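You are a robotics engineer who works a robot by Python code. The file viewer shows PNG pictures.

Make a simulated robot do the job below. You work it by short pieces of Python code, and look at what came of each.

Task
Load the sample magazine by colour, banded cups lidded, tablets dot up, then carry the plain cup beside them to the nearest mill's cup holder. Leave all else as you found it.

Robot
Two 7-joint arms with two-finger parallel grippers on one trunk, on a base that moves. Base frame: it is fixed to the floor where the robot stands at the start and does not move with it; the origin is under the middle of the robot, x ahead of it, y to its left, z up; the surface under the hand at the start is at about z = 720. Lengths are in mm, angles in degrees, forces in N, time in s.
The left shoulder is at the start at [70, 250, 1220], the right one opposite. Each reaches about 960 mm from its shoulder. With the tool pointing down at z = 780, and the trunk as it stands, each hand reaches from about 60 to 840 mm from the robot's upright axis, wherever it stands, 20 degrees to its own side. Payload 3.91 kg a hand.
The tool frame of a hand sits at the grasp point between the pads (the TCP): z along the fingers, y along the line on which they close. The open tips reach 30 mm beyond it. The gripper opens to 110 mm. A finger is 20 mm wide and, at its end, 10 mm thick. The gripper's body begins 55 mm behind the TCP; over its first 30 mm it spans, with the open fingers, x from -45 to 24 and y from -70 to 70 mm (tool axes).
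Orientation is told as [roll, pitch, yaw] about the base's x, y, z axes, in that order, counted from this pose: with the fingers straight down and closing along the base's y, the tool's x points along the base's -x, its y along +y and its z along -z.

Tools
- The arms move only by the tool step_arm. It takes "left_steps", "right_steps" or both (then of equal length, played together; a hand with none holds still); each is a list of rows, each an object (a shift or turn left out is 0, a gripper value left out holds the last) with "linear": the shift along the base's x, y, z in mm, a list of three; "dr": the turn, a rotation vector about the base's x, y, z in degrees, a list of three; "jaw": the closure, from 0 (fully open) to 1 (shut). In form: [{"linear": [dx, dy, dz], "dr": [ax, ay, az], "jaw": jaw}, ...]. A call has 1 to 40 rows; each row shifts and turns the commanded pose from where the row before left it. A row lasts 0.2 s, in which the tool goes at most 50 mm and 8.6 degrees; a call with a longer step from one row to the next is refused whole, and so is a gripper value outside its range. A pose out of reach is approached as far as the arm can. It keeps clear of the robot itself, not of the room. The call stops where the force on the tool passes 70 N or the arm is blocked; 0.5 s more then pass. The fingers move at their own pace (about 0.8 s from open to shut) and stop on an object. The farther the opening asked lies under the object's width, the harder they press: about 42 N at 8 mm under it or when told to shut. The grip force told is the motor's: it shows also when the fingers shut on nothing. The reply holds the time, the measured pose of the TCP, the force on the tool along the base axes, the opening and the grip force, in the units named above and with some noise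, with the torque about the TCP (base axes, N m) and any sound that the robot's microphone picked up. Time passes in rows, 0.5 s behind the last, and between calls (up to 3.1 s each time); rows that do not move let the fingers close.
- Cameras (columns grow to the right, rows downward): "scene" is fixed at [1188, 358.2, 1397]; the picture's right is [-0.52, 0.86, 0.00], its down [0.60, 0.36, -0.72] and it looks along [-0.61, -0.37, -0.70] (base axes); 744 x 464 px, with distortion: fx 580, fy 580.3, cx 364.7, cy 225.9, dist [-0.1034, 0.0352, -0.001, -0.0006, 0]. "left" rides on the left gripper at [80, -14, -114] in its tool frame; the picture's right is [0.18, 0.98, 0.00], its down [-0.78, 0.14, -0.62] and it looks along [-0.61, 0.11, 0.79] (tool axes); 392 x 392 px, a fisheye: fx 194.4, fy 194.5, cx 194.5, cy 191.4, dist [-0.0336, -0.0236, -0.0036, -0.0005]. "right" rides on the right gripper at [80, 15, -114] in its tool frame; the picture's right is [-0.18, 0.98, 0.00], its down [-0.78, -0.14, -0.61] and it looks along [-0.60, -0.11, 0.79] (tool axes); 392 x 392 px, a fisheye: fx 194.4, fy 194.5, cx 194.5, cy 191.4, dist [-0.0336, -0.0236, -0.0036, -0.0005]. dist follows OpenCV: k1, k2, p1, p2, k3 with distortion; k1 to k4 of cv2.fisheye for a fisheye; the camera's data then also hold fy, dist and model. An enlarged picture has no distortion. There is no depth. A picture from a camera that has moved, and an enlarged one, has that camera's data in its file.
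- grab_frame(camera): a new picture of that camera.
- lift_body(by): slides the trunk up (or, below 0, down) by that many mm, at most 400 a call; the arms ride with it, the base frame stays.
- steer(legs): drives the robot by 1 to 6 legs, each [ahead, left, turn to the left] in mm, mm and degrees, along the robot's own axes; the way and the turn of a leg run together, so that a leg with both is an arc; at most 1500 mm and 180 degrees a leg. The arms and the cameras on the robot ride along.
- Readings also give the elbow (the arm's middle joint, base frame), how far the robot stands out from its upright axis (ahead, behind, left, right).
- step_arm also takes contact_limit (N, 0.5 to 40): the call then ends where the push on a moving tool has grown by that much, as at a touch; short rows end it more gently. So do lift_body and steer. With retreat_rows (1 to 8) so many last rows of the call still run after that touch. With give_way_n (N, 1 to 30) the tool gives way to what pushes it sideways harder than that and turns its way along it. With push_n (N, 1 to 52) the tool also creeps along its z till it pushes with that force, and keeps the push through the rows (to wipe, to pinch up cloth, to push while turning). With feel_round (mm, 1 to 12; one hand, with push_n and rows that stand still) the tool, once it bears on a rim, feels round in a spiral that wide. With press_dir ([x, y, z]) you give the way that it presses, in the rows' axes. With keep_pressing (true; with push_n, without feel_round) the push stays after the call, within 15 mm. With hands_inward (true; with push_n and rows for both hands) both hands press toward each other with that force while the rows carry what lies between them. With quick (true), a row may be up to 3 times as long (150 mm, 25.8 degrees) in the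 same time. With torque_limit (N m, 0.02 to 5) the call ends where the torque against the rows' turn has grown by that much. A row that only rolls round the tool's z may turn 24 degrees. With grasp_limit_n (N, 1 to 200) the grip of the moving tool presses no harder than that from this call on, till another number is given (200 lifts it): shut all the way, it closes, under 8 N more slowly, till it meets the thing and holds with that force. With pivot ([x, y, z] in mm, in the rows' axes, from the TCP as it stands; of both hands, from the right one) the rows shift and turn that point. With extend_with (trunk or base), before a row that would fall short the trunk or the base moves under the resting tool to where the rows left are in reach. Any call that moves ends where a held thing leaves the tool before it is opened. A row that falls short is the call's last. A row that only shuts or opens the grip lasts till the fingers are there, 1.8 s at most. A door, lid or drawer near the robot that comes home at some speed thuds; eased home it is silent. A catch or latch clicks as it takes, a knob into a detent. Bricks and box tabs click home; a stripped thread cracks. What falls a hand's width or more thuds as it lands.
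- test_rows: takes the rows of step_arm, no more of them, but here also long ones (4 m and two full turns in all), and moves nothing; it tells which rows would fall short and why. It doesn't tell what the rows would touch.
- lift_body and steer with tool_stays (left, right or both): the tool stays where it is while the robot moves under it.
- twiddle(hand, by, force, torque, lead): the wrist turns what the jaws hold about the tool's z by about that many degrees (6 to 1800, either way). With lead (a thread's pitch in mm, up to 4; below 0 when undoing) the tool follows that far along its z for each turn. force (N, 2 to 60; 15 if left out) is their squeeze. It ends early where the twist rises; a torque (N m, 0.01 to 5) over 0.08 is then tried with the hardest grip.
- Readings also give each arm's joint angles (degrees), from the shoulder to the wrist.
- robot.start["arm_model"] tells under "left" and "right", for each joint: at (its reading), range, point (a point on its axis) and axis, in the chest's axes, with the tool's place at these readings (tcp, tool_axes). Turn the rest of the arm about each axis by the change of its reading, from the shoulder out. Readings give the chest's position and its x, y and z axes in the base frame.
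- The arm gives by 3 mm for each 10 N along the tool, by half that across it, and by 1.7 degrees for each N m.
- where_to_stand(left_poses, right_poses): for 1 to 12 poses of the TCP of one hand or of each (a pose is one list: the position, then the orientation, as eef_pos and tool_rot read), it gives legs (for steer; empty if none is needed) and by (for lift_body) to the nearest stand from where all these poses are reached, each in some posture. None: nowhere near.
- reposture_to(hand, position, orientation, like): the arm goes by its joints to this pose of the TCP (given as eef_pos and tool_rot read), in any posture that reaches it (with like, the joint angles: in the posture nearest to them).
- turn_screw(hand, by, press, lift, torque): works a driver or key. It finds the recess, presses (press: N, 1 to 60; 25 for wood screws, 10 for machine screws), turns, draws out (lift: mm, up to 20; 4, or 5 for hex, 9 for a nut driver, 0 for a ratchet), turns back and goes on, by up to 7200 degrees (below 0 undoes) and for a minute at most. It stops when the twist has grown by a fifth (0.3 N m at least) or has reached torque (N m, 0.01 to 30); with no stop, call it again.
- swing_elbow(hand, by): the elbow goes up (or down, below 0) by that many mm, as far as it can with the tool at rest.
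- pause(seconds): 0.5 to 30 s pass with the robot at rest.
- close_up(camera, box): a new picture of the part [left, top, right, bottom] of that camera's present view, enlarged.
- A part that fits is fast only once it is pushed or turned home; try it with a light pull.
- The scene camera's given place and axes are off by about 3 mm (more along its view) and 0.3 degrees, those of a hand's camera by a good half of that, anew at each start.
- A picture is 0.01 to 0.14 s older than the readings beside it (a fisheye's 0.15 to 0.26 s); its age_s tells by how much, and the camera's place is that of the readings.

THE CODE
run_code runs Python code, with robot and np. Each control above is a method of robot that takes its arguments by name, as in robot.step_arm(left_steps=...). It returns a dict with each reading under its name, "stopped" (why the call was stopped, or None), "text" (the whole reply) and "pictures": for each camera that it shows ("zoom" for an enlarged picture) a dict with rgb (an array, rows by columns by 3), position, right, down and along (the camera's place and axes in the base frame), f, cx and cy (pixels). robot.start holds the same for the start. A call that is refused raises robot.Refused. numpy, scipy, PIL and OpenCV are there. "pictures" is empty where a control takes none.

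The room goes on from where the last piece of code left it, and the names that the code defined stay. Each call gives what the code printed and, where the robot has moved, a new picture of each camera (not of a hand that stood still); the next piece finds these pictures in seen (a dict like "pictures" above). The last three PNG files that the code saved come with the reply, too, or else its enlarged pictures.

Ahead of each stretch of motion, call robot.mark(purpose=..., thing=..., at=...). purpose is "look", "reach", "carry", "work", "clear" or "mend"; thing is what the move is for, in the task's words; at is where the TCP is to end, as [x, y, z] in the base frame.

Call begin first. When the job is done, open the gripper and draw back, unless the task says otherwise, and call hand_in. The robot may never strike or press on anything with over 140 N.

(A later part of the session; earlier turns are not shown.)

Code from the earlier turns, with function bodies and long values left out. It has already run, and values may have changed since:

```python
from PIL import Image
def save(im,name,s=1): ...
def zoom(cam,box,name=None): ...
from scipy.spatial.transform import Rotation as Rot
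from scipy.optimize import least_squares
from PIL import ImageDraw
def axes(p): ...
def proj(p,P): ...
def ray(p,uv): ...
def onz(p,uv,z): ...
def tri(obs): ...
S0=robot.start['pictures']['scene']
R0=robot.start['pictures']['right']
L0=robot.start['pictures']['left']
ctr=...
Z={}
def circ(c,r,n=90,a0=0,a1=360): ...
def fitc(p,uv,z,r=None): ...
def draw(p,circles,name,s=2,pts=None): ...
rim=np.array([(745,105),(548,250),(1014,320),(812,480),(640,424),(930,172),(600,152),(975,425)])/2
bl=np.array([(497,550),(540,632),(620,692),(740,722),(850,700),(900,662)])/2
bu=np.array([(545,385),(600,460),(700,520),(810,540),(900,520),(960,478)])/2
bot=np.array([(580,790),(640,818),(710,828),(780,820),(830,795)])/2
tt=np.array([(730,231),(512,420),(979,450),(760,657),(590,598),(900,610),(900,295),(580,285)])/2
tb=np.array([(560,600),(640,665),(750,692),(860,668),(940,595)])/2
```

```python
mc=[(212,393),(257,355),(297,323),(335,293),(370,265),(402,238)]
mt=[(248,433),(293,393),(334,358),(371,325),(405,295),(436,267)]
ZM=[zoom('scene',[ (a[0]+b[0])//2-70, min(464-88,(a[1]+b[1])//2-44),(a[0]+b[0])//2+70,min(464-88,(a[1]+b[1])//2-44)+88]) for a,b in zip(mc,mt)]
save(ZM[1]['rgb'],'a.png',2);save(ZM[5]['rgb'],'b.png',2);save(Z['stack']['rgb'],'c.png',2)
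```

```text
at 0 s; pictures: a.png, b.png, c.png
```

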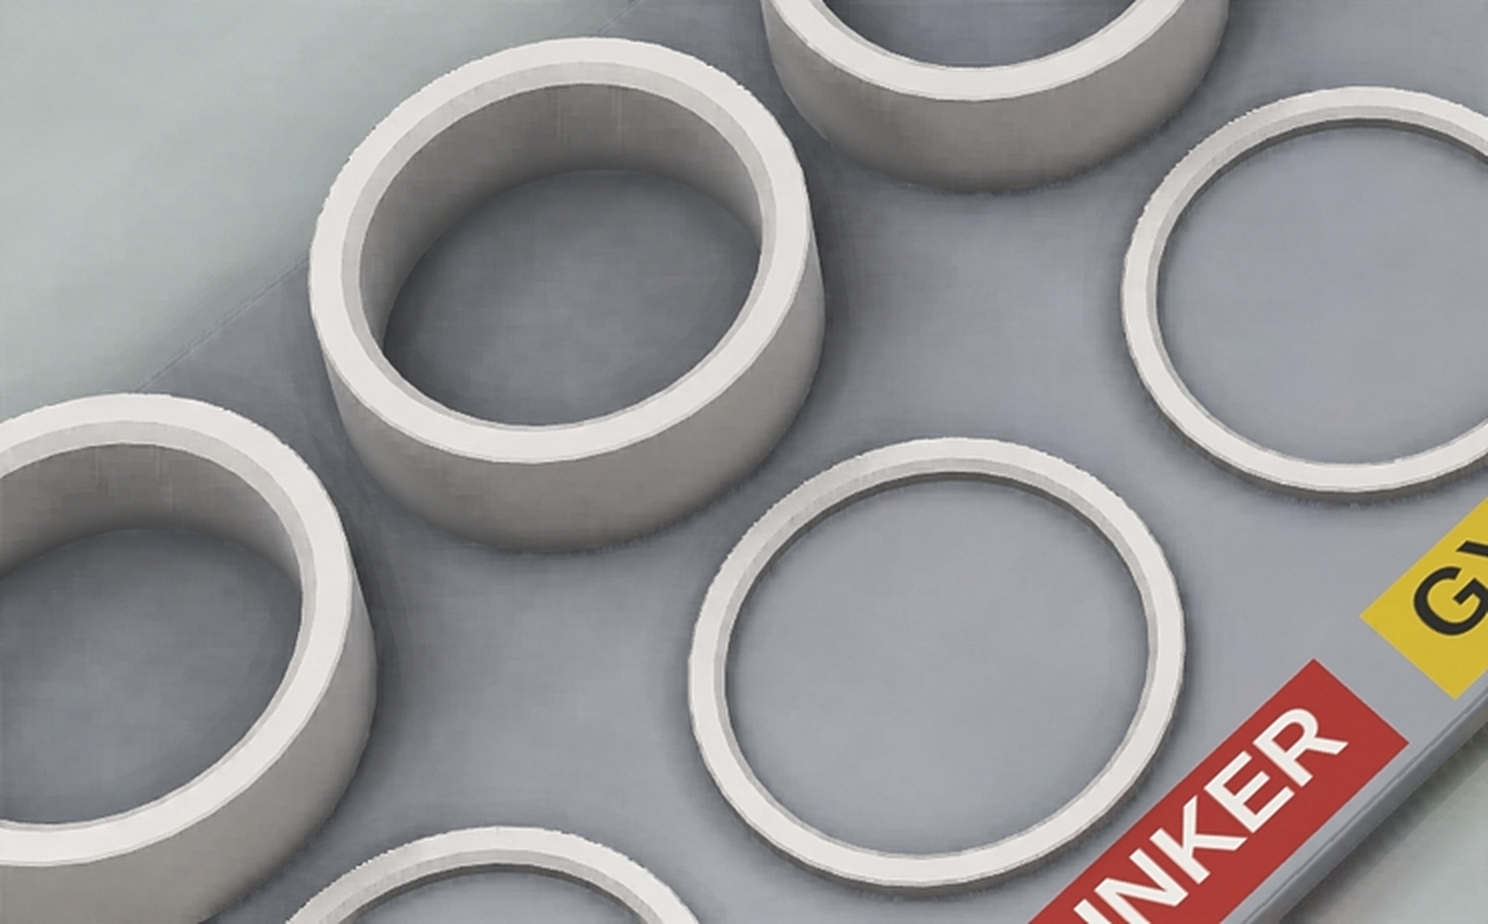

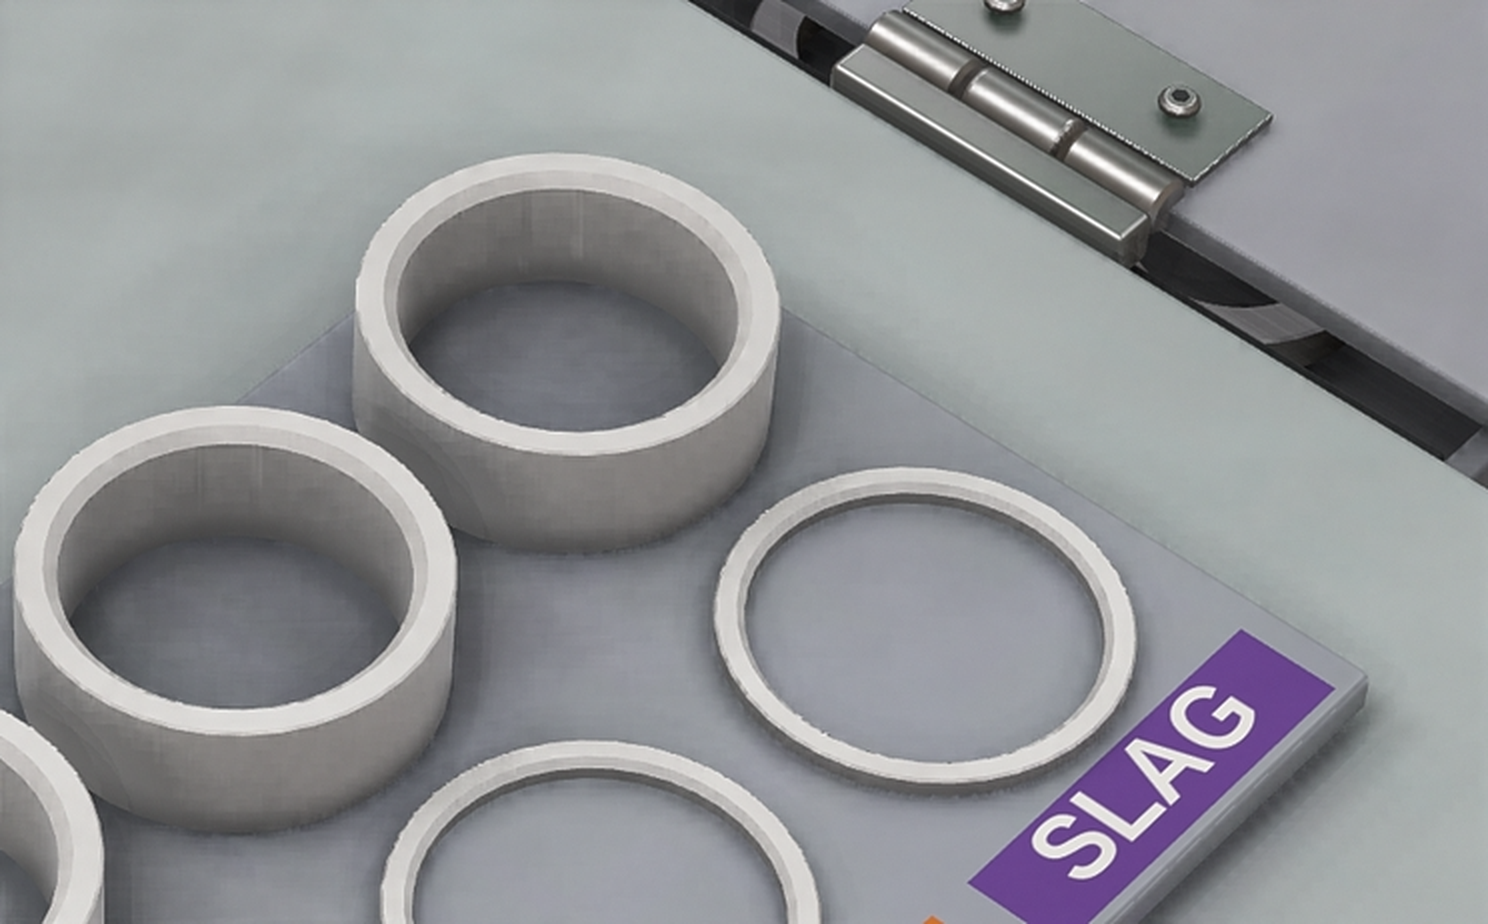

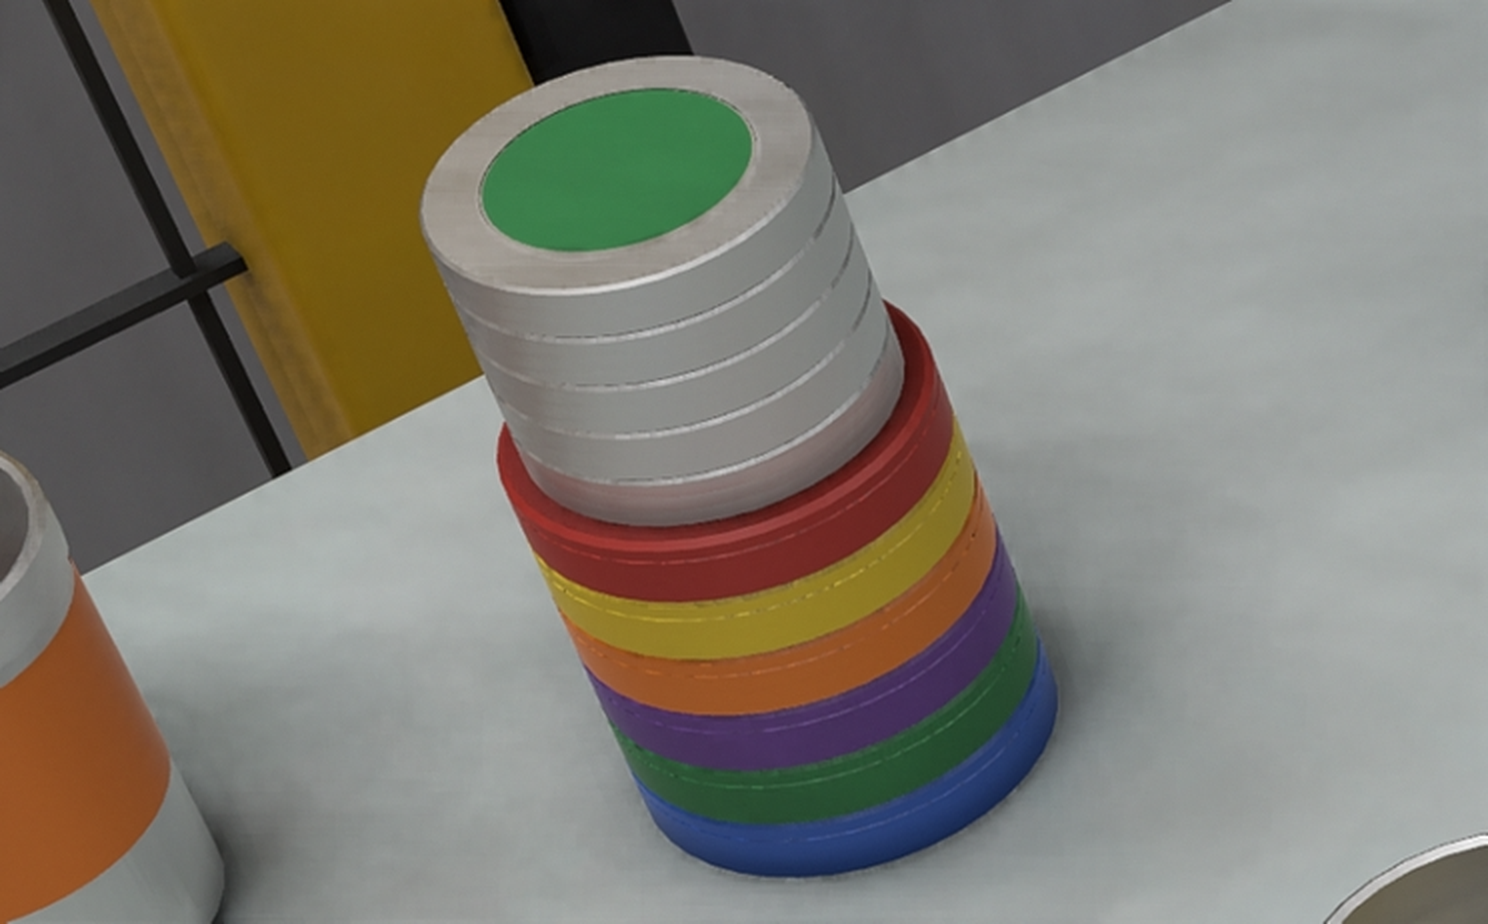

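```python
from scipy.ndimage import map_coordinates, gaussian_filter
def gray(p): return p['rgb'].astype(float).mean(2)
def edgefit(p,c,r,sign=-1,win=(2.5,1.2,0.7),a0=0,a1=360,img=None,fixr=False,sig=0.8,n=120):
    # sign=-1: brighter inside than outside ; +1 opposite ; 0 any
    g=gaussian_filter(gray(p) if img is None else img,sig); c=np.array(c,float)
    a=np.radians(np.linspace(a0,a1,n,endpoint=False)); D=np.stack([np.cos(a),np.sin(a),0*a],1)
    for w in win:
        t=np.linspace(-w,w,41)
        P=c[None,None]+D[:,None]*(r+t)[None,:,None]
        uv=proj(p,P.reshape(-1,3)).reshape(len(a),len(t),2)
        ok=(uv[...,0].min(1)>1)&(uv[...,0].max(1)<g.shape[1]-2)&(uv[...,1].min(1)>1)&(uv[...,1].max(1)<g.shape[0]-2)
        v=map_coordinates(g,[uv[...,1],uv[...,0]],order=3,mode='nearest'); gr=np.gradient(v,axis=1)
        sc=np.abs(gr) if sign==0 else gr*sign
        k=sc.argmax(1); ok&=(k>0)&(k<40); st=sc.max(1); ok&=st>0.25*np.median(st[ok])
        E=P[np.arange(len(a)),k][ok][:,:2]
        if fixr:
            s=least_squares(lambda q:np.linalg.norm(E-q[:2],axis=1)-r,c[:2],loss='cauchy',f_scale=0.2)
        else:
            s=least_squares(lambda q:np.linalg.norm(E-q[:2],axis=1)-q[2],[c[0],c[1],r],loss='cauchy',f_scale=0.2); r=s.x[2]
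        c[:2]=s.x[:2]
    return c,round(float(r),2),round(float(np.median(np.abs(s.fun))),2),int(ok.sum())
# heights
p=ZM[1]
ot=np.array([(590,37),(310,280),(812,215),(530,463),(400,420),(720,385),(740,100),(400,108)])/2
ob=np.array([(400,505),(480,545),(560,552),(680,520),(780,430),(820,350)])/2
ib=np.array([(420,255),(500,192),(600,168),(700,195),(750,240)])/2
it=np.array([(590,84),(360,280),(761,225),(530,427),(430,140),(700,130)])/2
for z in (726,728,730): print('ob',z,fitc(p,ob,z),'ib',fitc(p,ib,z))
for z in (746,748,750,752): print('ot',z,fitc(p,ot,z),'it',fitc(p,it,z-2))
p=ZM[5]
print('plate corner',[onz(p,(1367/2,676/2),z) for z in (726,728,730)],onz(p,(1365/2,708/2),720))
p=Z['stack']
tt=np.array([(670,55),(421,215),(812,130),(570,293),(700,265),(480,280),(780,195),(520,92)])/2
for z in (815,820,825,830): print('top',z,fitc(p,tt,z))
bb=np.array([(660,832),(720,866),(800,877),(900,860),(1000,805),(1050,740)])/2
print('bottom',fitc(p,bb,720))
rb=np.array([(540,555),(600,591),(680,602),(800,577),(900,515),(945,460)])/2
for z in (768,770,772,775): print('red lid bottom',z,fitc(p,rb,z))
t5=np.array([(530,480),(580,513),(660,526),(760,508),(850,458),(895,405)])/2
for z in (780,782,785): print('tab5 bottom',z,fitc(p,t5,z))
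```

```text
ob 726 (array([897.4,  14.2,  32.1]), np.float64(0.40495494609471194)) ib (array([897.1,  13.9,  25.5]), np.float64(0.15477105279300574))
ob 728 (array([898.3,  15.3,  32. ]), np.float64(0.40374792537468096)) ib (array([898. ,  14.9,  25.4]), np.float64(0.1543097382458143))
ob 730 (array([899.1,  16.3,  31.9]), np.float64(0.4025409044720938)) ib (array([898.8,  15.9,  25.3]), np.float64(0.15384842363205564))
ot 746 (array([896.5,  13.8,  31.7]), np.float64(1.2137557892573412)) it (array([896.8,  13.5,  25.7]), np.float64(0.8712488525459392))
ot 748 (array([897.4,  14.9,  31.6]), np.float64(1.2100268929484095)) it (array([897.7,  14.6,  25.7]), np.float64(0.8685804043922936))
ot 750 (array([898.3,  15.9,  31.5]), np.float64(1.2062979961220606)) it (array([898.6,  15.7,  25.6]), np.float64(0.8659119537605235))
ot 752 (array([899.2,  17. ,  31.4]), np.float64(1.202569101134717)) it (array([899.5,  16.7,  25.5]), np.float64(0.8632435033304056))
plate corner [array([[595., 204., 726.]]), array([[596.7, 204.5, 728. ]]), array([[598.5, 204.9, 730. ]])] [[595.6 204.9 720. ]]
top 815 (array([ 799.6, -382.4,   26.2]), np.float64(1.1947342328175168))
top 820 (array([ 803., -376.,   26.]), np.float64(1.1844701930447634))
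top 825 (array([ 806.3, -369.6,   25.7]), np.float64(1.1742061531080346))
top 830 (array([ 809.6, -363.3,   25.5]), np.float64(1.1639421131347234))
bottom (array([ 808. , -366.5,   29.5]), np.float64(0.3177846307524206))
red lid bottom 768 (array([ 804.1, -373.8,   29.4]), np.float64(0.3641969960944351))
red lid bottom 770 (array([ 805.4, -371.5,   29.3]), np.float64(0.3630389768773732))
red lid bottom 772 (array([ 806.6, -369.2,   29.2]), np.float64(0.3618809578882036))
red lid bottom 775 (array([ 808.4, -365.7,   29.1]), np.float64(0.36014392925318717))
tab5 bottom 780 (array([ 804.6, -373. ,   26.1]), np.float64(0.2455055602822256))
tab5 bottom 782 (array([ 805.8, -370.7,   26. ]), np.float64(0.2447097562136591))
tab5 bottom 785 (array([ 807.7, -367.1,   25.8]), np.float64(0.24351605005719534))
at 0 s; pictures: none, as the robot has not moved
```

```python
np.set_printoptions(precision=2,suppress=True,linewidth=150)
CS=[];TS=[]
for i,p in enumerate(ZM):
    c0=onz(S0,mc[i],748)[0]; t0=onz(S0,mt[i],730)[0]
    f=edgefit(p,c0,32,-1,win=(4,2,1)); g=edgefit(p,t0,30,-1,win=(3,1.5,0.8))
    print(i,f,g); CS.append(f[0]);TS.append(g[0])
CS=np.array(CS);TS=np.array(TS)
print(np.diff(CS,axis=0),np.linalg.norm(np.diff(CS,axis=0),axis=1));print(np.diff(TS,axis=0));print(TS-CS)
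p=ZM[1]
draw(p,[(CS[1],32),(CS[1],28),(CS[1]-[0,0,2],26),(CS[1]-[0,0,22],26),(CS[1]-[0,0,22],32),(TS[1],30),(TS[1],27.5),(TS[1]-[0,0,4],26.2)],'a.png')
```

```text
0 (array([970. ,  -0.5, 748. ]), 32.12, 0.05, 103) (array([984.75,  68.72, 730.  ]), 31.04, 0.04, 120)
1 (array([897.36,  14.8 , 748.  ]), 32.11, 0.05, 120) (array([912.19,  83.97, 730.  ]), 31.02, 0.04, 120)
2 (array([824.69,  30.08, 748.  ]), 32.09, 0.05, 119) (array([839.62,  99.18, 730.  ]), 31.02, 0.04, 120)
3 (array([752.1 ,  45.35, 748.  ]), 32.08, 0.06, 119) (array([767.1, 114.4, 730. ]), 31.0, 0.06, 120)
4 (array([679.57,  60.65, 748.  ]), 32.05, 0.06, 119) (array([694.66, 129.64, 730.  ]), 30.98, 0.08, 120)
5 (array([607.1 ,  75.84, 748.  ]), 32.01, 0.09, 119) (array([622.26, 144.81, 730.  ]), 30.96, 0.08, 120)
[[-72.65  15.3    0.  ]
 [-72.67  15.28   0.  ]
 [-72.59  15.26   0.  ]
 [-72.53  15.3    0.  ]
 [-72.47  15.19   0.  ]] [74.24 74.26 74.18 74.13 74.04]
[[-72.56  15.26   0.  ]
 [-72.57  15.21   0.  ]
 [-72.51  15.22   0.  ]
 [-72.44  15.23   0.  ]
 [-72.41  15.18   0.  ]]
[[ 14.74  69.22 -18.  ]
 [ 14.83  69.17 -18.  ]
 [ 14.93  69.1  -18.  ]
 [ 15.01  69.06 -18.  ]
 [ 15.1   68.99 -18.  ]
 [ 15.15  68.97 -18.  ]]
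at 0 s; pictures: a.png
```

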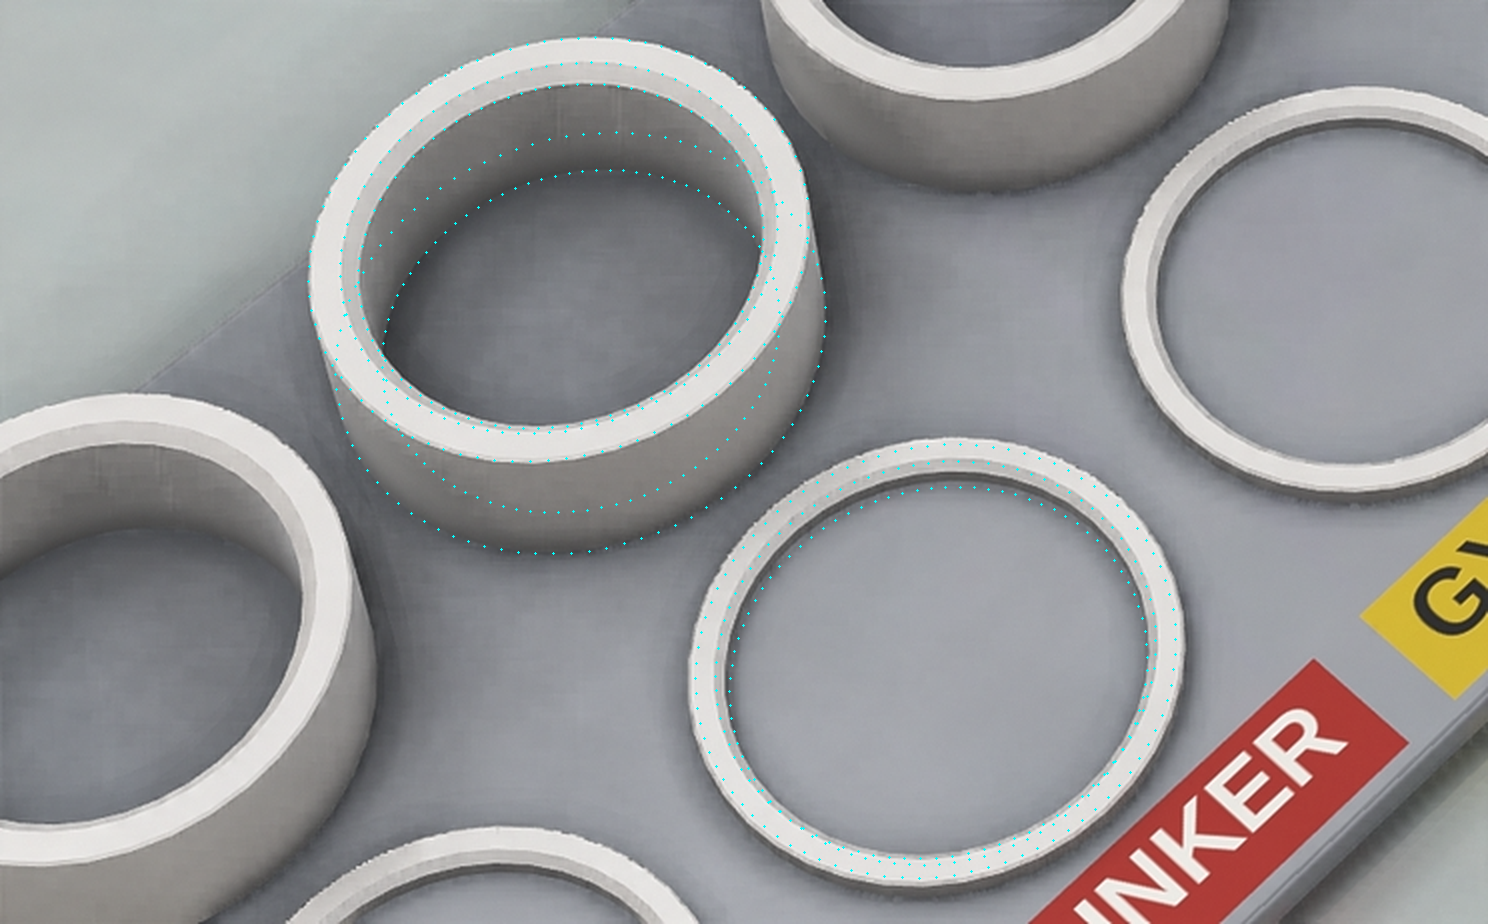

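```python
CUP={}
init=dict(green=(652,-309),plain=(711,-183),yellow=(833,-192),purple=(754,-58),orange=(895,-441),blue=(1017,-127),red=(706.5,266.7))
for n,xy in init.items():
    f=edgefit(Z[n],[*xy,791.5],24,+1,win=(5,2,1)); print(n,f); CUP[n]=f[0]
draw(Z['blue'],[(CUP['blue'],24),(CUP['blue'],26),([*CUP['blue'][:2],720],23),([*CUP['blue'][:2],723],25)],'a.png')
draw(Z['plain'],[(CUP['plain'],24),(CUP['plain'],26),([*CUP['plain'][:2],720],23),([*CUP['plain'][:2],723],25)],'b.png')
nU=np.array([0.9781,-0.2079,0]);nV=np.array([0.2079,0.9781,0])
def uv_(P): P=np.atleast_2d(P); return np.stack([P@nU,P@nV,P[:,2]],1)
print('leg foot L',uv_(onz(L0,(497/2.5,274/2.5),0)),'leg R',uv_(onz(L0,(215/2.5,197/2.5),0)))
print('cover corner L',uv_(tri([(S0,(520.5,225)),(R0,(889/2.5,243/2.5)),(L0,(436/2.5,305/2.5))])[0]))
print('cover corner R',uv_(tri([(S0,(281,88.5)),(R0,(147/2.5,187/2.5))])[0]))
print('knob',uv_(tri([(S0,(336,117.5)),(R0,(369/2.5,150/2.5))])[0]))
print('other machine foot',onz(S0,(283,82),0),onz(S0,(391,22),0),uv_(onz(S0,[(283,82),(391,22)],0)))
for z in (250,300,350): print(z,'base rim',onz(R0,(520/2.5,97/2.5),z),onz(L0,(390/2.5,105/2.5),z),onz(S0,(572,235),z))
zl=zoom('left',[40,60,260,200],'c.png')
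```

```text
green (array([ 651.96, -309.13,  791.5 ]), 23.96, 0.41, 75)
plain (array([ 717.24, -176.2 ,  791.5 ]), 24.78, 0.19, 84)
yellow (array([ 835.68, -186.99,  791.5 ]), 24.84, 0.27, 96)
purple (array([755.94, -53.84, 791.5 ]), 23.84, 0.09, 120)
orange (array([ 895.93, -435.2 ,  791.5 ]), 23.89, 0.09, 120)
blue (array([1014.03, -123.94,  791.5 ]), 23.91, 0.1, 120)
red (array([706.77, 266.55, 791.5 ]), 23.8, 0.1, 120)
leg foot L [[513.11 418.79   0.  ]] leg R [[ 515.04 -253.19    0.  ]]
cover corner L [[393.52 310.93 716.08]]
cover corner R [[ 391.91 -311.41  724.64]]
knob [[ 406.63 -121.1   740.91]]
other machine foot [[ -669.41 -1214.37     0.  ]] [[-1494.58 -1096.96     0.  ]] [[ -402.28 -1326.95     0.  ]
 [-1233.79 -1383.66     0.  ]]
250 base rim [[288.81 -63.35 250.  ]] [[271.62  79.37 250.  ]] [[-93.2  267.95 250.  ]]
300 base rim [[295.67 -67.84 300.  ]] [[277.1  89.9 300. ]] [[-37.35 271.88 300.  ]]
350 base rim [[302.54 -72.33 350.  ]] [[282.58 100.42 350.  ]] [[ 18.5  275.81 350.  ]]
at 0 s; pictures: a.png, b.png, c.png
```

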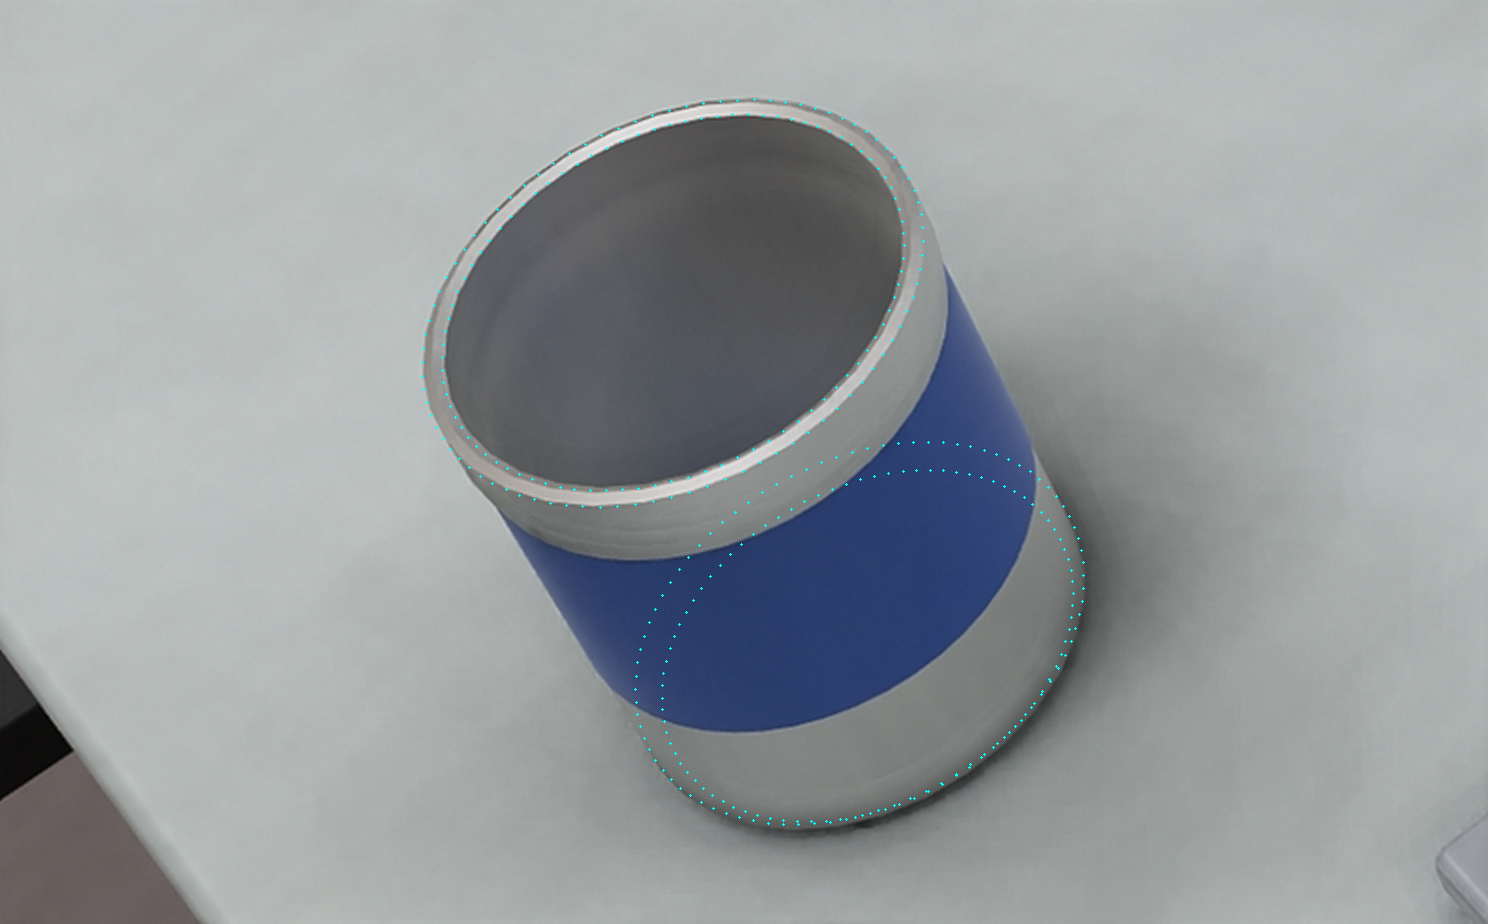

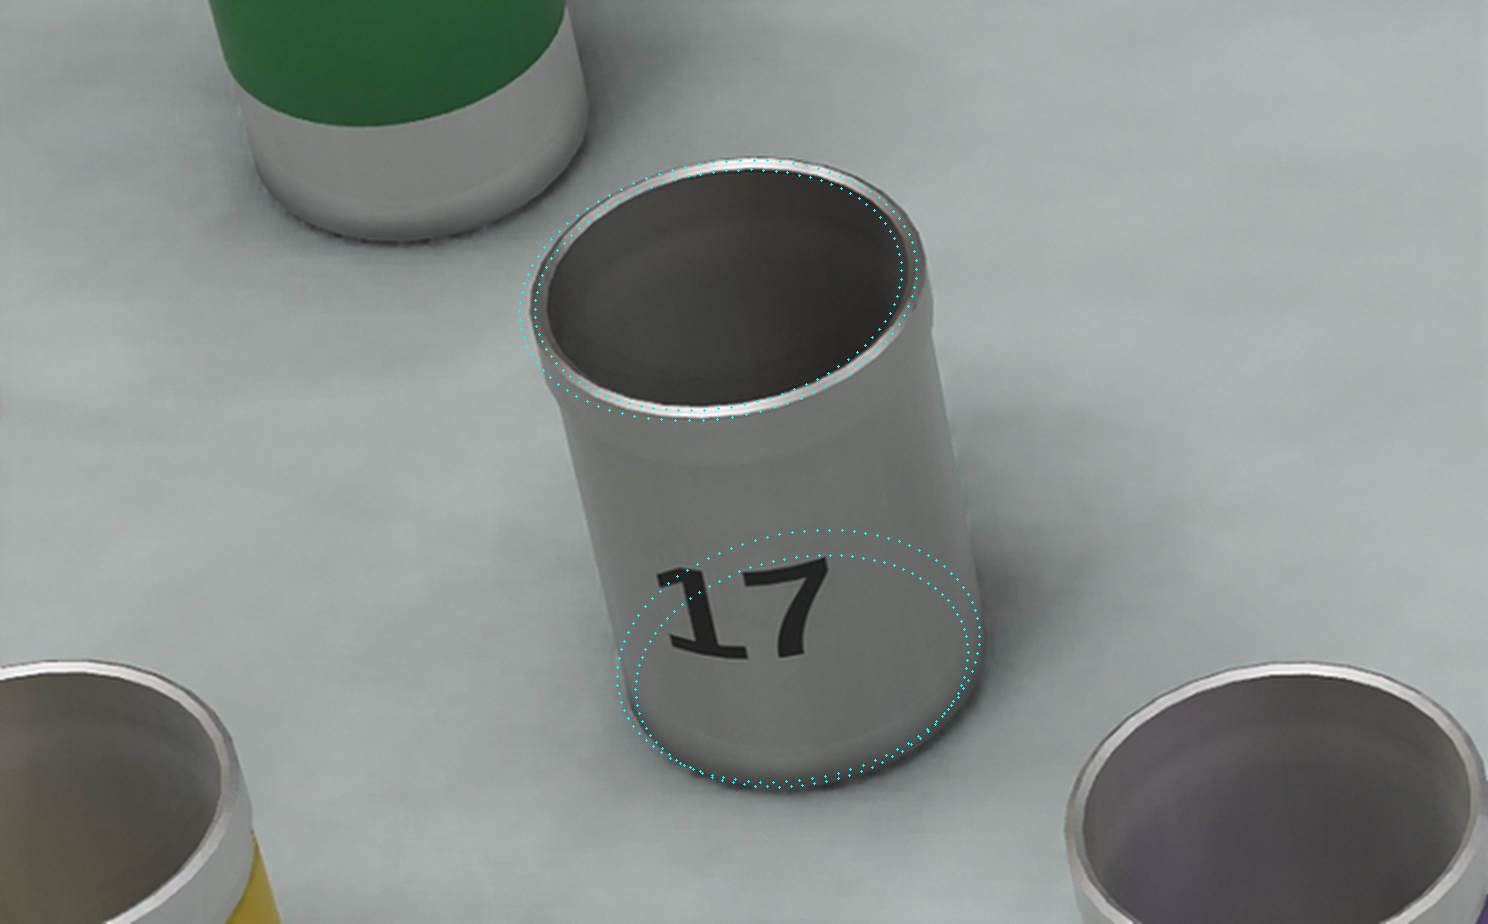

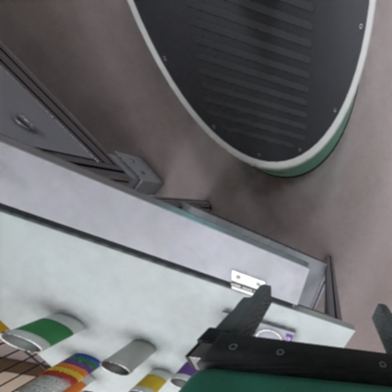

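```python
for n,xy in dict(green=(654,-305),plain=(716.5,-175),yellow=(835,-186)).items():
    best=None
    for dx in (-3,0,3):
        for dy in (-3,0,3,6):
            f=edgefit(Z[n],[xy[0]+dx,xy[1]+dy,791.5],23.9,+1,win=(2.5,1.2,0.8),fixr=True)
            if best is None or f[2]/f[3]<best[2]/best[3]: best=f
    print(n,best,edgefit(Z[n],best[0],23.9,+1,win=(1,))); CUP[n]=best[0]
AM=robot.start['arm_model']
def fk(q,hand='right',full=False):
    m=AM[hand]; R=np.eye(3); t=np.zeros(3); pts=[];axs=[]
    for i in range(7):
        a=np.array(m['axis'][i]);a=a/np.linalg.norm(a); p=np.array(m['point'][i])
        pts.append(R@p+t);axs.append(R@a)
        Ri=Rot.from_rotvec(a*np.radians(q[i]-m['at'][i])).as_matrix()
        t=t+R@(p-Ri@p); R=R@Ri
    P=R@np.array(m['tcp'])+t; T=R@np.array(m['tool_axes']).T
    return (P,T,np.array(pts),np.array(axs)) if full else (P,T)
R_0=np.diag([-1.,1,-1])
def toolR(rpy): return Rot.from_euler('xyz',rpy,degrees=True).as_matrix()@R_0
def ik(P,T,q0,hand='right',w=0.02):
    m=AM[hand]; lo,hi=np.array(m['range']).T; mid=(lo+hi)/2; half=(hi-lo)/2
    def f(q):
        p,t=fk(q,hand); return np.r_[p-P,300*Rot.from_matrix(t@T.T).as_rotvec(),w*(q-q0),3*((q-mid)/half)**5]
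    s=least_squares(f,np.clip(q0,lo+.1,hi-.1),bounds=(lo,hi),max_nfev=60); return s.x,np.linalg.norm(s.fun[:6])
def chest(u0,v0,hd,z):
    o=nU*u0+nV*v0+[0,0,z]; return o,Rot.from_euler('z',hd,degrees=True).as_matrix()
STK=np.array([807.8,-366.7])
poses=dict(stackhi=([*STK,900],33),stacklo=([*STK,755],-12),gtab=([*TS[0][:2],760],33),gtabhi=([*TS[0][:2],860],33),ptab=([*TS[5][:2],760],33),rtab=([837,224,753],33),
  orange=([*CUP['orange'][:2],790],-12),orangehi=([*CUP['orange'][:2],900],-12),blue=([*CUP['blue'][:2],790],-12),bluehi=([*CUP['blue'][:2],880],-12),green=([*CUP['green'][:2],790],-12),red=([*CUP['red'][:2],790],-12),pseat=([*CS[5][:2],800],-12),pseathi=([*CS[5][:2],900],-12),gseat=([*CS[0][:2],880],-12))
q0=np.array(AM['right']['at'])
for st in [(150,250,25,1220),(150,200,20,1170)]:
    o,Rc=chest(*st); print(st,o)
    for n,(P,yaw) in poses.items():
        q,e=ik(Rc.T@(np.array(P)-o),Rc.T@toolR([0,0,yaw]),q0)
        el=Rc@fk(q,full=True)[2][3]+o
        print('  %9s'%n,np.round(q),round(e,1),'elbow uvz',np.round(uv_(el)[0]))
```

```text
green (array([ 658.22, -300.36,  791.5 ]), 23.9, 0.12, 120) (array([ 658.24, -300.4 ,  791.5 ]), 23.77, 0.07, 120)
plain (array([ 716.27, -175.58,  791.5 ]), 23.9, 0.12, 120) (array([ 716.25, -175.6 ,  791.5 ]), 23.82, 0.08, 120)
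yellow (array([ 835.53, -185.77,  791.5 ]), 23.9, 0.07, 120) (array([ 835.52, -185.77,  791.5 ]), 23.88, 0.07, 120)
(150, 250, 25, 1220) [ 198.69  213.34 1220.  ]
    stackhi [ -66.   74.   49.   99. -112.   75. -172.] 127.5 elbow uvz [ 524. -269. 1170.]
    stacklo [  35.   90.  -84.   72.  -71.   44. -169.] 0.1 elbow uvz [ 605. -222. 1205.]
       gtab [  67.   48.  -95.   63.  -94.   64. -172.] 0.3 elbow uvz [ 732.   19. 1112.]
     gtabhi [  70.   54.  -84.   72.  -98.   77. -169.] 0.1 elbow uvz [ 731.  -15. 1138.]
       ptab [  46.   57.  -89.  124. -131.   75. -115.] 0.0 elbow uvz [ 684.  -67. 1058.]
       rtab [  60.   42.  -88.   87. -112.   71. -140.] 0.0 elbow uvz [ 721.   48. 1068.]
     orange [   4.   79.  -27.   54.  -90.   64. -172.] 35.9 elbow uvz [ 608. -207. 1136.]
   orangehi [ -28.   84.   15.   60.  -90.   75. -172.] 25.5 elbow uvz [ 594. -228. 1181.]
       blue [  54.   59.  -69.   53.  -98.   72. -151.] 0.0 elbow uvz [ 702.  -65. 1098.]
     bluehi [  62.   65.  -70.   62.  -98.   80. -147.] 0.0 elbow uvz [ 701.  -91. 1138.]
      green [  40.  107.  -98.  107.  -92.   32. -143.] 0.0 elbow uvz [ 536. -259. 1293.]
        red [  56.   41.  -85.  107. -120.   82.  -75.] 0.0 elbow uvz [ 711.   51. 1044.]
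      pseat [  36.   70.  -78.  134. -131.   75.  -75.] 0.0 elbow uvz [ 652. -146. 1097.]
    pseathi [  49.   75.  -76.  143. -117.   83.  -74.] 0.1 elbow uvz [ 659. -157. 1144.]
      gseat [  62.   62.  -72.   78. -101.   81. -128.] 0.0 elbow uvz [ 708.  -74. 1131.]
(150, 200, 20, 1170) [ 188.3   164.44 1170.  ]
    stackhi [  -5.  110.  -31.  104.  -90.   51. -172.] 87.1 elbow uvz [ 563. -284. 1297.]
    stacklo [  42.   87.  -75.   81.  -86.   57. -156.] 0.1 elbow uvz [ 575. -300. 1146.]
       gtab [  70.   37.  -88.   57.  -98.   73. -171.] 0.1 elbow uvz [ 723.   -1. 1059.]
     gtabhi [  77.   41.  -86.   65.  -97.   82. -168.] 0.1 elbow uvz [ 731.  -23. 1104.]
       ptab [  58.   46.  -92.  122. -122.   82. -114.] 0.0 elbow uvz [ 694.  -75. 1014.]
       rtab [  67.   31.  -88.   81. -108.   77. -141.] 0.0 elbow uvz [ 714.   38. 1033.]
     orange [  42.   76.  -59.   55.  -90.   72. -172.] 5.4 elbow uvz [ 612. -260. 1096.]
   orangehi [ -59.  100.   36.   61.  -73.   72. -172.] 1.2 elbow uvz [ 613. -268. 1198.]
       blue [  65.   50.  -74.   53. -101.   78. -146.] 0.0 elbow uvz [ 706.  -94. 1061.]
     bluehi [  73.   54.  -76.   59.  -98.   85. -144.] 0.0 elbow uvz [ 709. -113. 1104.]
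      green [  46.  104.  -88.  114.  -98.   49. -134.] 0.0 elbow uvz [ 499. -340. 1226.]
        red [  65.   29.  -88.  101. -113.   85.  -76.] 0.0 elbow uvz [ 710.   47. 1022.]
      pseat [  53.   58.  -84.  132. -121.   85.  -73.] 0.0 elbow uvz [ 670. -156. 1034.]
    pseathi [  71.   60.  -86.  139. -105.   89.  -69.] 0.1 elbow uvz [ 692. -152. 1100.]
      gseat [  74.   50.  -79.   73. -100.   86. -126.] 0.0 elbow uvz [ 717.  -87. 1099.]
at 0 s; pictures: none, as the robot has not moved
```

```python
za=zoom('left',[30,50,90,110],'a.png')
zb=zoom('right',[0,40,130,330],'b.png')
zc=zoom('scene',[0,0,300,200]); save(zc['rgb'],'c.png',2)
save(za['rgb'],'a.png',2);save(zb['rgb'],'b.png',2.5)
```

```text
at 0 s; pictures: c.png, a.png, b.png
```

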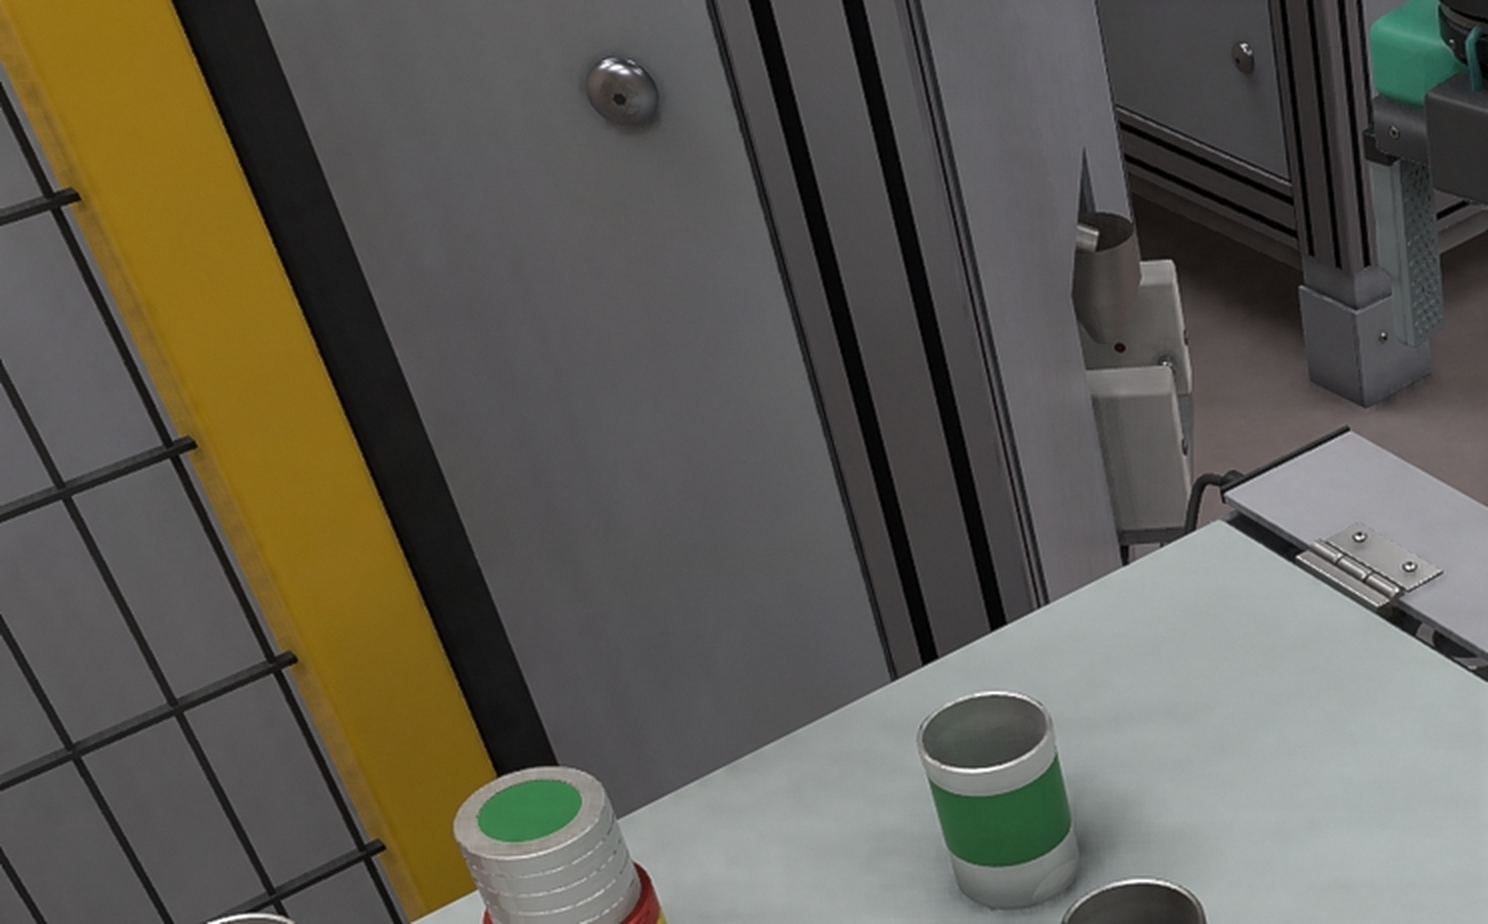

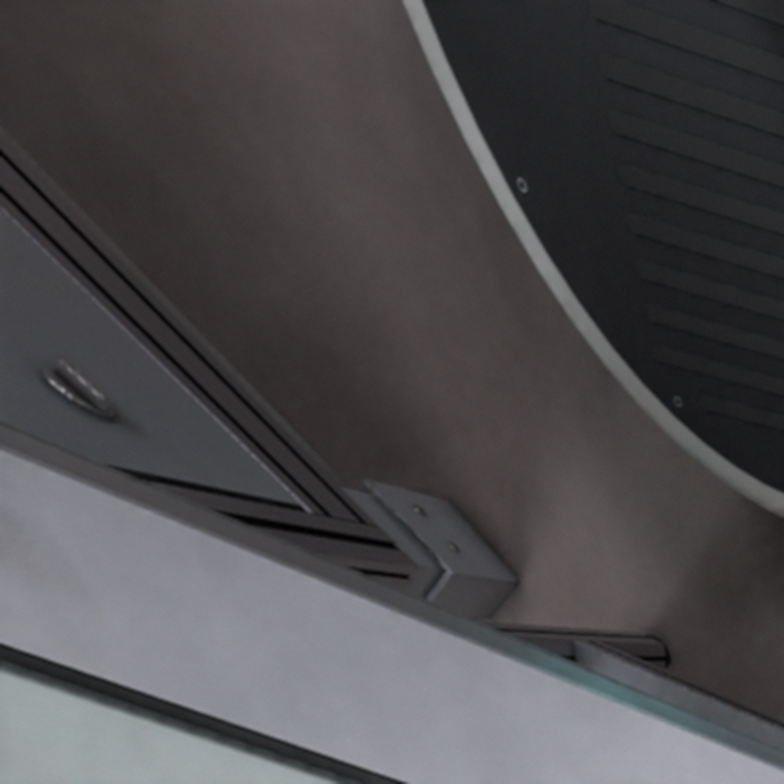

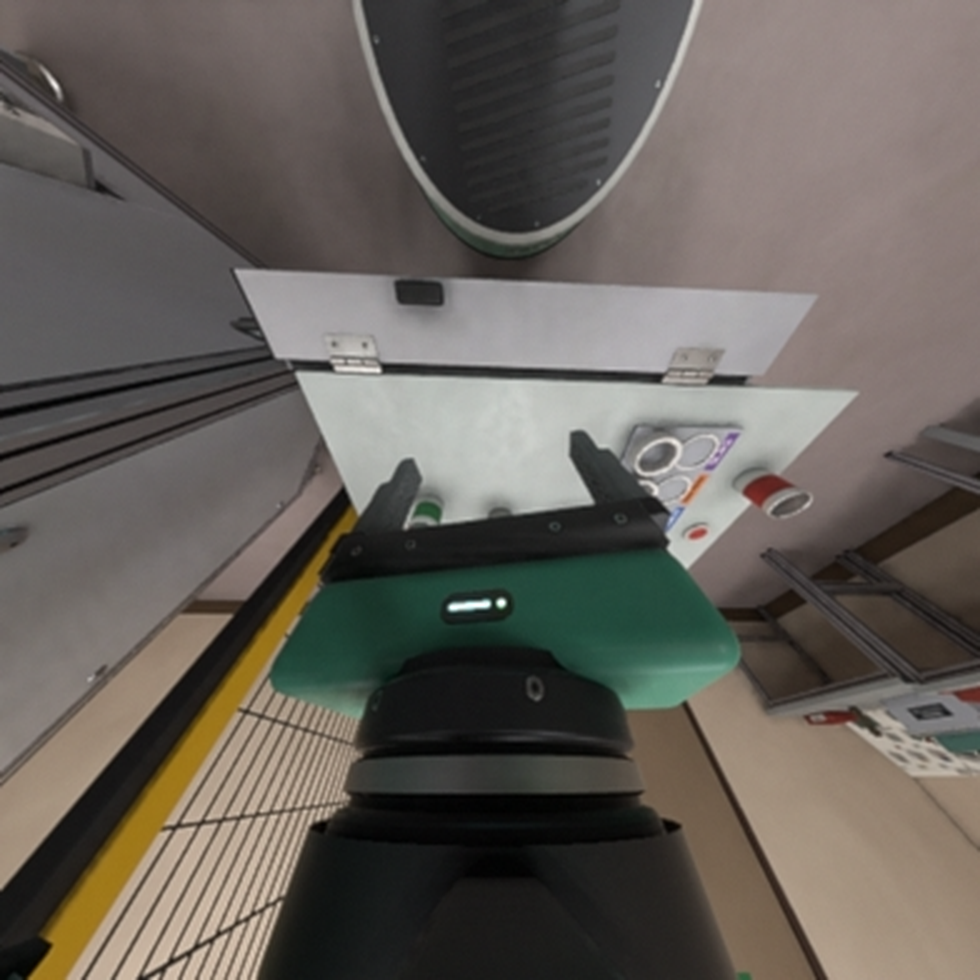

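```python
print('mill foot',uv_(onz(za,(516/2,581/2),0)),'table leg',uv_(onz(za,(668/2,650/2),0)))
def vline(obs):
    A=[];b=[]
    for p,uv in obs:
        d=ray(p,uv)[0]; n=np.array([-d[1],d[0]]); n/=np.linalg.norm(n); A.append(n); b.append(n@np.asarray(p['position'])[:2])
    return np.r_[np.linalg.lstsq(np.array(A),np.array(b),rcond=None)[0],0]
print('yellow/black edge',uv_(vline([(zc,(340/2,400/2)),(zb,(130/2.5,810/2.5))])))
print('mill post',uv_(vline([(zc,(985/2,300/2)),(zb,(100/2.5,385/2.5))])))
print('mill bolt',[uv_(x) if i==0 else x for i,x in enumerate(tri([(zc,(620/2,95/2)),(zb,(8/2.5,538/2.5))]))])
print('holder box corner',[uv_(x) if i==0 else x for i,x in enumerate(tri([(zc,(1185/2,527/2)),(zb,(88/2.5,150/2.5))]))])
```

```text
mill foot [[ 510.06 -456.      0.  ]] table leg [[ 513.16 -245.32    0.  ]]
yellow/black edge [[ 815.53 -391.78    0.  ]]
mill post [[ 492.64 -465.65    0.  ]]
mill bolt [array([[ 612.83, -532.87,  898.17]]), [4.193732398630635, 2.9871418005626618]]
holder box corner [array([[ 228.9 , -724.79,  405.14]]), [3.414250303190584, 1.3628060853683908]]
at 0 s; pictures: none, as the robot has not moved
```

```python
poses=dict(stackhi=[*STK,900],stacklo=[*STK,755],gtab=[*TS[0][:2],760],gtabhi=[*TS[0][:2],860],ptab=[*TS[5][:2],760],rtab=[837,224,753],
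  orange=[*CUP['orange'][:2],790],orangehi=[*CUP['orange'][:2],900],blue=[*CUP['blue'][:2],790],bluehi=[*CUP['blue'][:2],880],green=[*CUP['green'][:2],790],red=[*CUP['red'][:2],790],pseat=[*CS[5][:2],800],pseathi=[*CS[5][:2],900],gseat=[*CS[0][:2],880])
for st in [(150,230,22,1220),(140,200,25,1220)]:
    o,Rc=chest(*st); print(st,o)
    for n,P in poses.items():
        q,e=ik(Rc.T@(np.array(P)-o),Rc.T@toolR([0,0,-52]),q0)
        el=Rc@fk(q,full=True)[2][3]+o
        print('  %9s'%n,np.round(q),round(e,1),'elbow uvz',np.round(uv_(el)[0]))
print(robot.where_to_stand(right_poses=[[*map(float,poses[k]),0,0,-52] for k in ('stackhi','stacklo','gtab','gtabhi','ptab','rtab','orange','orangehi','blue','bluehi','green','red')])['text'])
```

```text
(150, 230, 22, 1220) [ 194.53  193.78 1220.  ]
    stackhi [ -27.   66.   34.   85. -112.   93. -124.] 0.0 elbow uvz [ 506. -277. 1076.]
    stacklo [  35.   86.  -77.   74.  -79.   49. -123.] 0.0 elbow uvz [ 592. -254. 1186.]
       gtab [  57.   40.  -71.   57. -109.   75.  -90.] 0.0 elbow uvz [ 706.   12. 1055.]
     gtabhi [  65.   46.  -73.   67. -105.   82.  -85.] 0.0 elbow uvz [ 721.  -15. 1104.]
       ptab [  42.   50.  -81.  121. -131.   81.  -35.] 0.0 elbow uvz [ 661.  -83. 1020.]
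       rtab [  55.   35.  -78.   82. -117.   78.  -59.] 0.0 elbow uvz [ 696.   41. 1030.]
     orange [  35.   74.  -56.   43.  -85.   67. -142.] 0.0 elbow uvz [ 626. -208. 1122.]
   orangehi [  49.   84.  -65.   55.  -84.   75. -137.] 0.0 elbow uvz [ 609. -240. 1186.]
       blue [  56.   52.  -66.   50. -103.   75. -111.] 0.0 elbow uvz [ 698.  -68. 1083.]
     bluehi [  64.   58.  -69.   59. -101.   82. -107.] 0.0 elbow uvz [ 702.  -96. 1126.]
      green [ 41. 103. -94. 108. -97.  38. -98.] 0.0 elbow uvz [ 525. -294. 1273.]
        red [  56.   34.  -84.  103. -120.   83.  -38.] 0.0 elbow uvz [ 698.   46. 1032.]
      pseat [  38.   63.  -77.  131. -129.   80.  -37.] 0.0 elbow uvz [ 644. -156. 1065.]
    pseathi [  54.   67.  -78.  140. -116.   87.  -34.] 0.1 elbow uvz [ 665. -158. 1120.]
      gseat [  64.   55.  -72.   74. -103.   83.  -88.] 0.0 elbow uvz [ 708.  -76. 1119.]
(140, 200, 25, 1220) [ 178.51  166.51 1220.  ]
    stackhi [ -29.   64.   38.   87. -113.   94. -121.] 0.0 elbow uvz [ 510. -291. 1069.]
    stacklo [  36.   88.  -80.   75.  -78.   47. -120.] 0.0 elbow uvz [ 602. -265. 1194.]
       gtab [  58.   40.  -70.   55. -109.   74.  -90.] 0.0 elbow uvz [ 707.   12. 1056.]
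     gtabhi [  65.   46.  -73.   65. -105.   82.  -85.] 0.0 elbow uvz [ 723.  -16. 1105.]
       ptab [  42.   50.  -80.  119. -130.   81.  -33.] 0.0 elbow uvz [ 669.  -81. 1021.]
       rtab [  55.   35.  -77.   79. -116.   78.  -59.] 0.0 elbow uvz [ 696.   41. 1031.]
     orange [  32.   76.  -57.   46.  -82.   65. -139.] 0.0 elbow uvz [ 630. -226. 1134.]
   orangehi [  49.   87.  -68.   57.  -81.   73. -134.] 0.0 elbow uvz [ 613. -256. 1198.]
       blue [  56.   53.  -65.   49. -103.   74. -109.] 0.0 elbow uvz [ 702.  -75. 1083.]
     bluehi [  63.   59.  -68.   58. -101.   82. -105.] 0.0 elbow uvz [ 706. -102. 1127.]
      green [ 41. 104. -95. 110. -99.  37. -93.] 0.0 elbow uvz [ 539. -305. 1276.]
        red [  56.   34.  -83.  100. -119.   83.  -38.] 0.0 elbow uvz [ 698.   46. 1034.]
      pseat [  39.   62.  -76.  129. -128.   81.  -35.] 0.0 elbow uvz [ 656. -154. 1063.]
    pseathi [  54.   66.  -78.  138. -115.   87.  -31.] 0.1 elbow uvz [ 678. -155. 1119.]
      gseat [  64.   55.  -71.   73. -103.   83.  -87.] 0.0 elbow uvz [ 712.  -80. 1120.]
legs: [[225.0, 150.0, 0.0], [0.0, 0.0, 30.0]]
by: -100.0
at 0 s; pictures: scene
```

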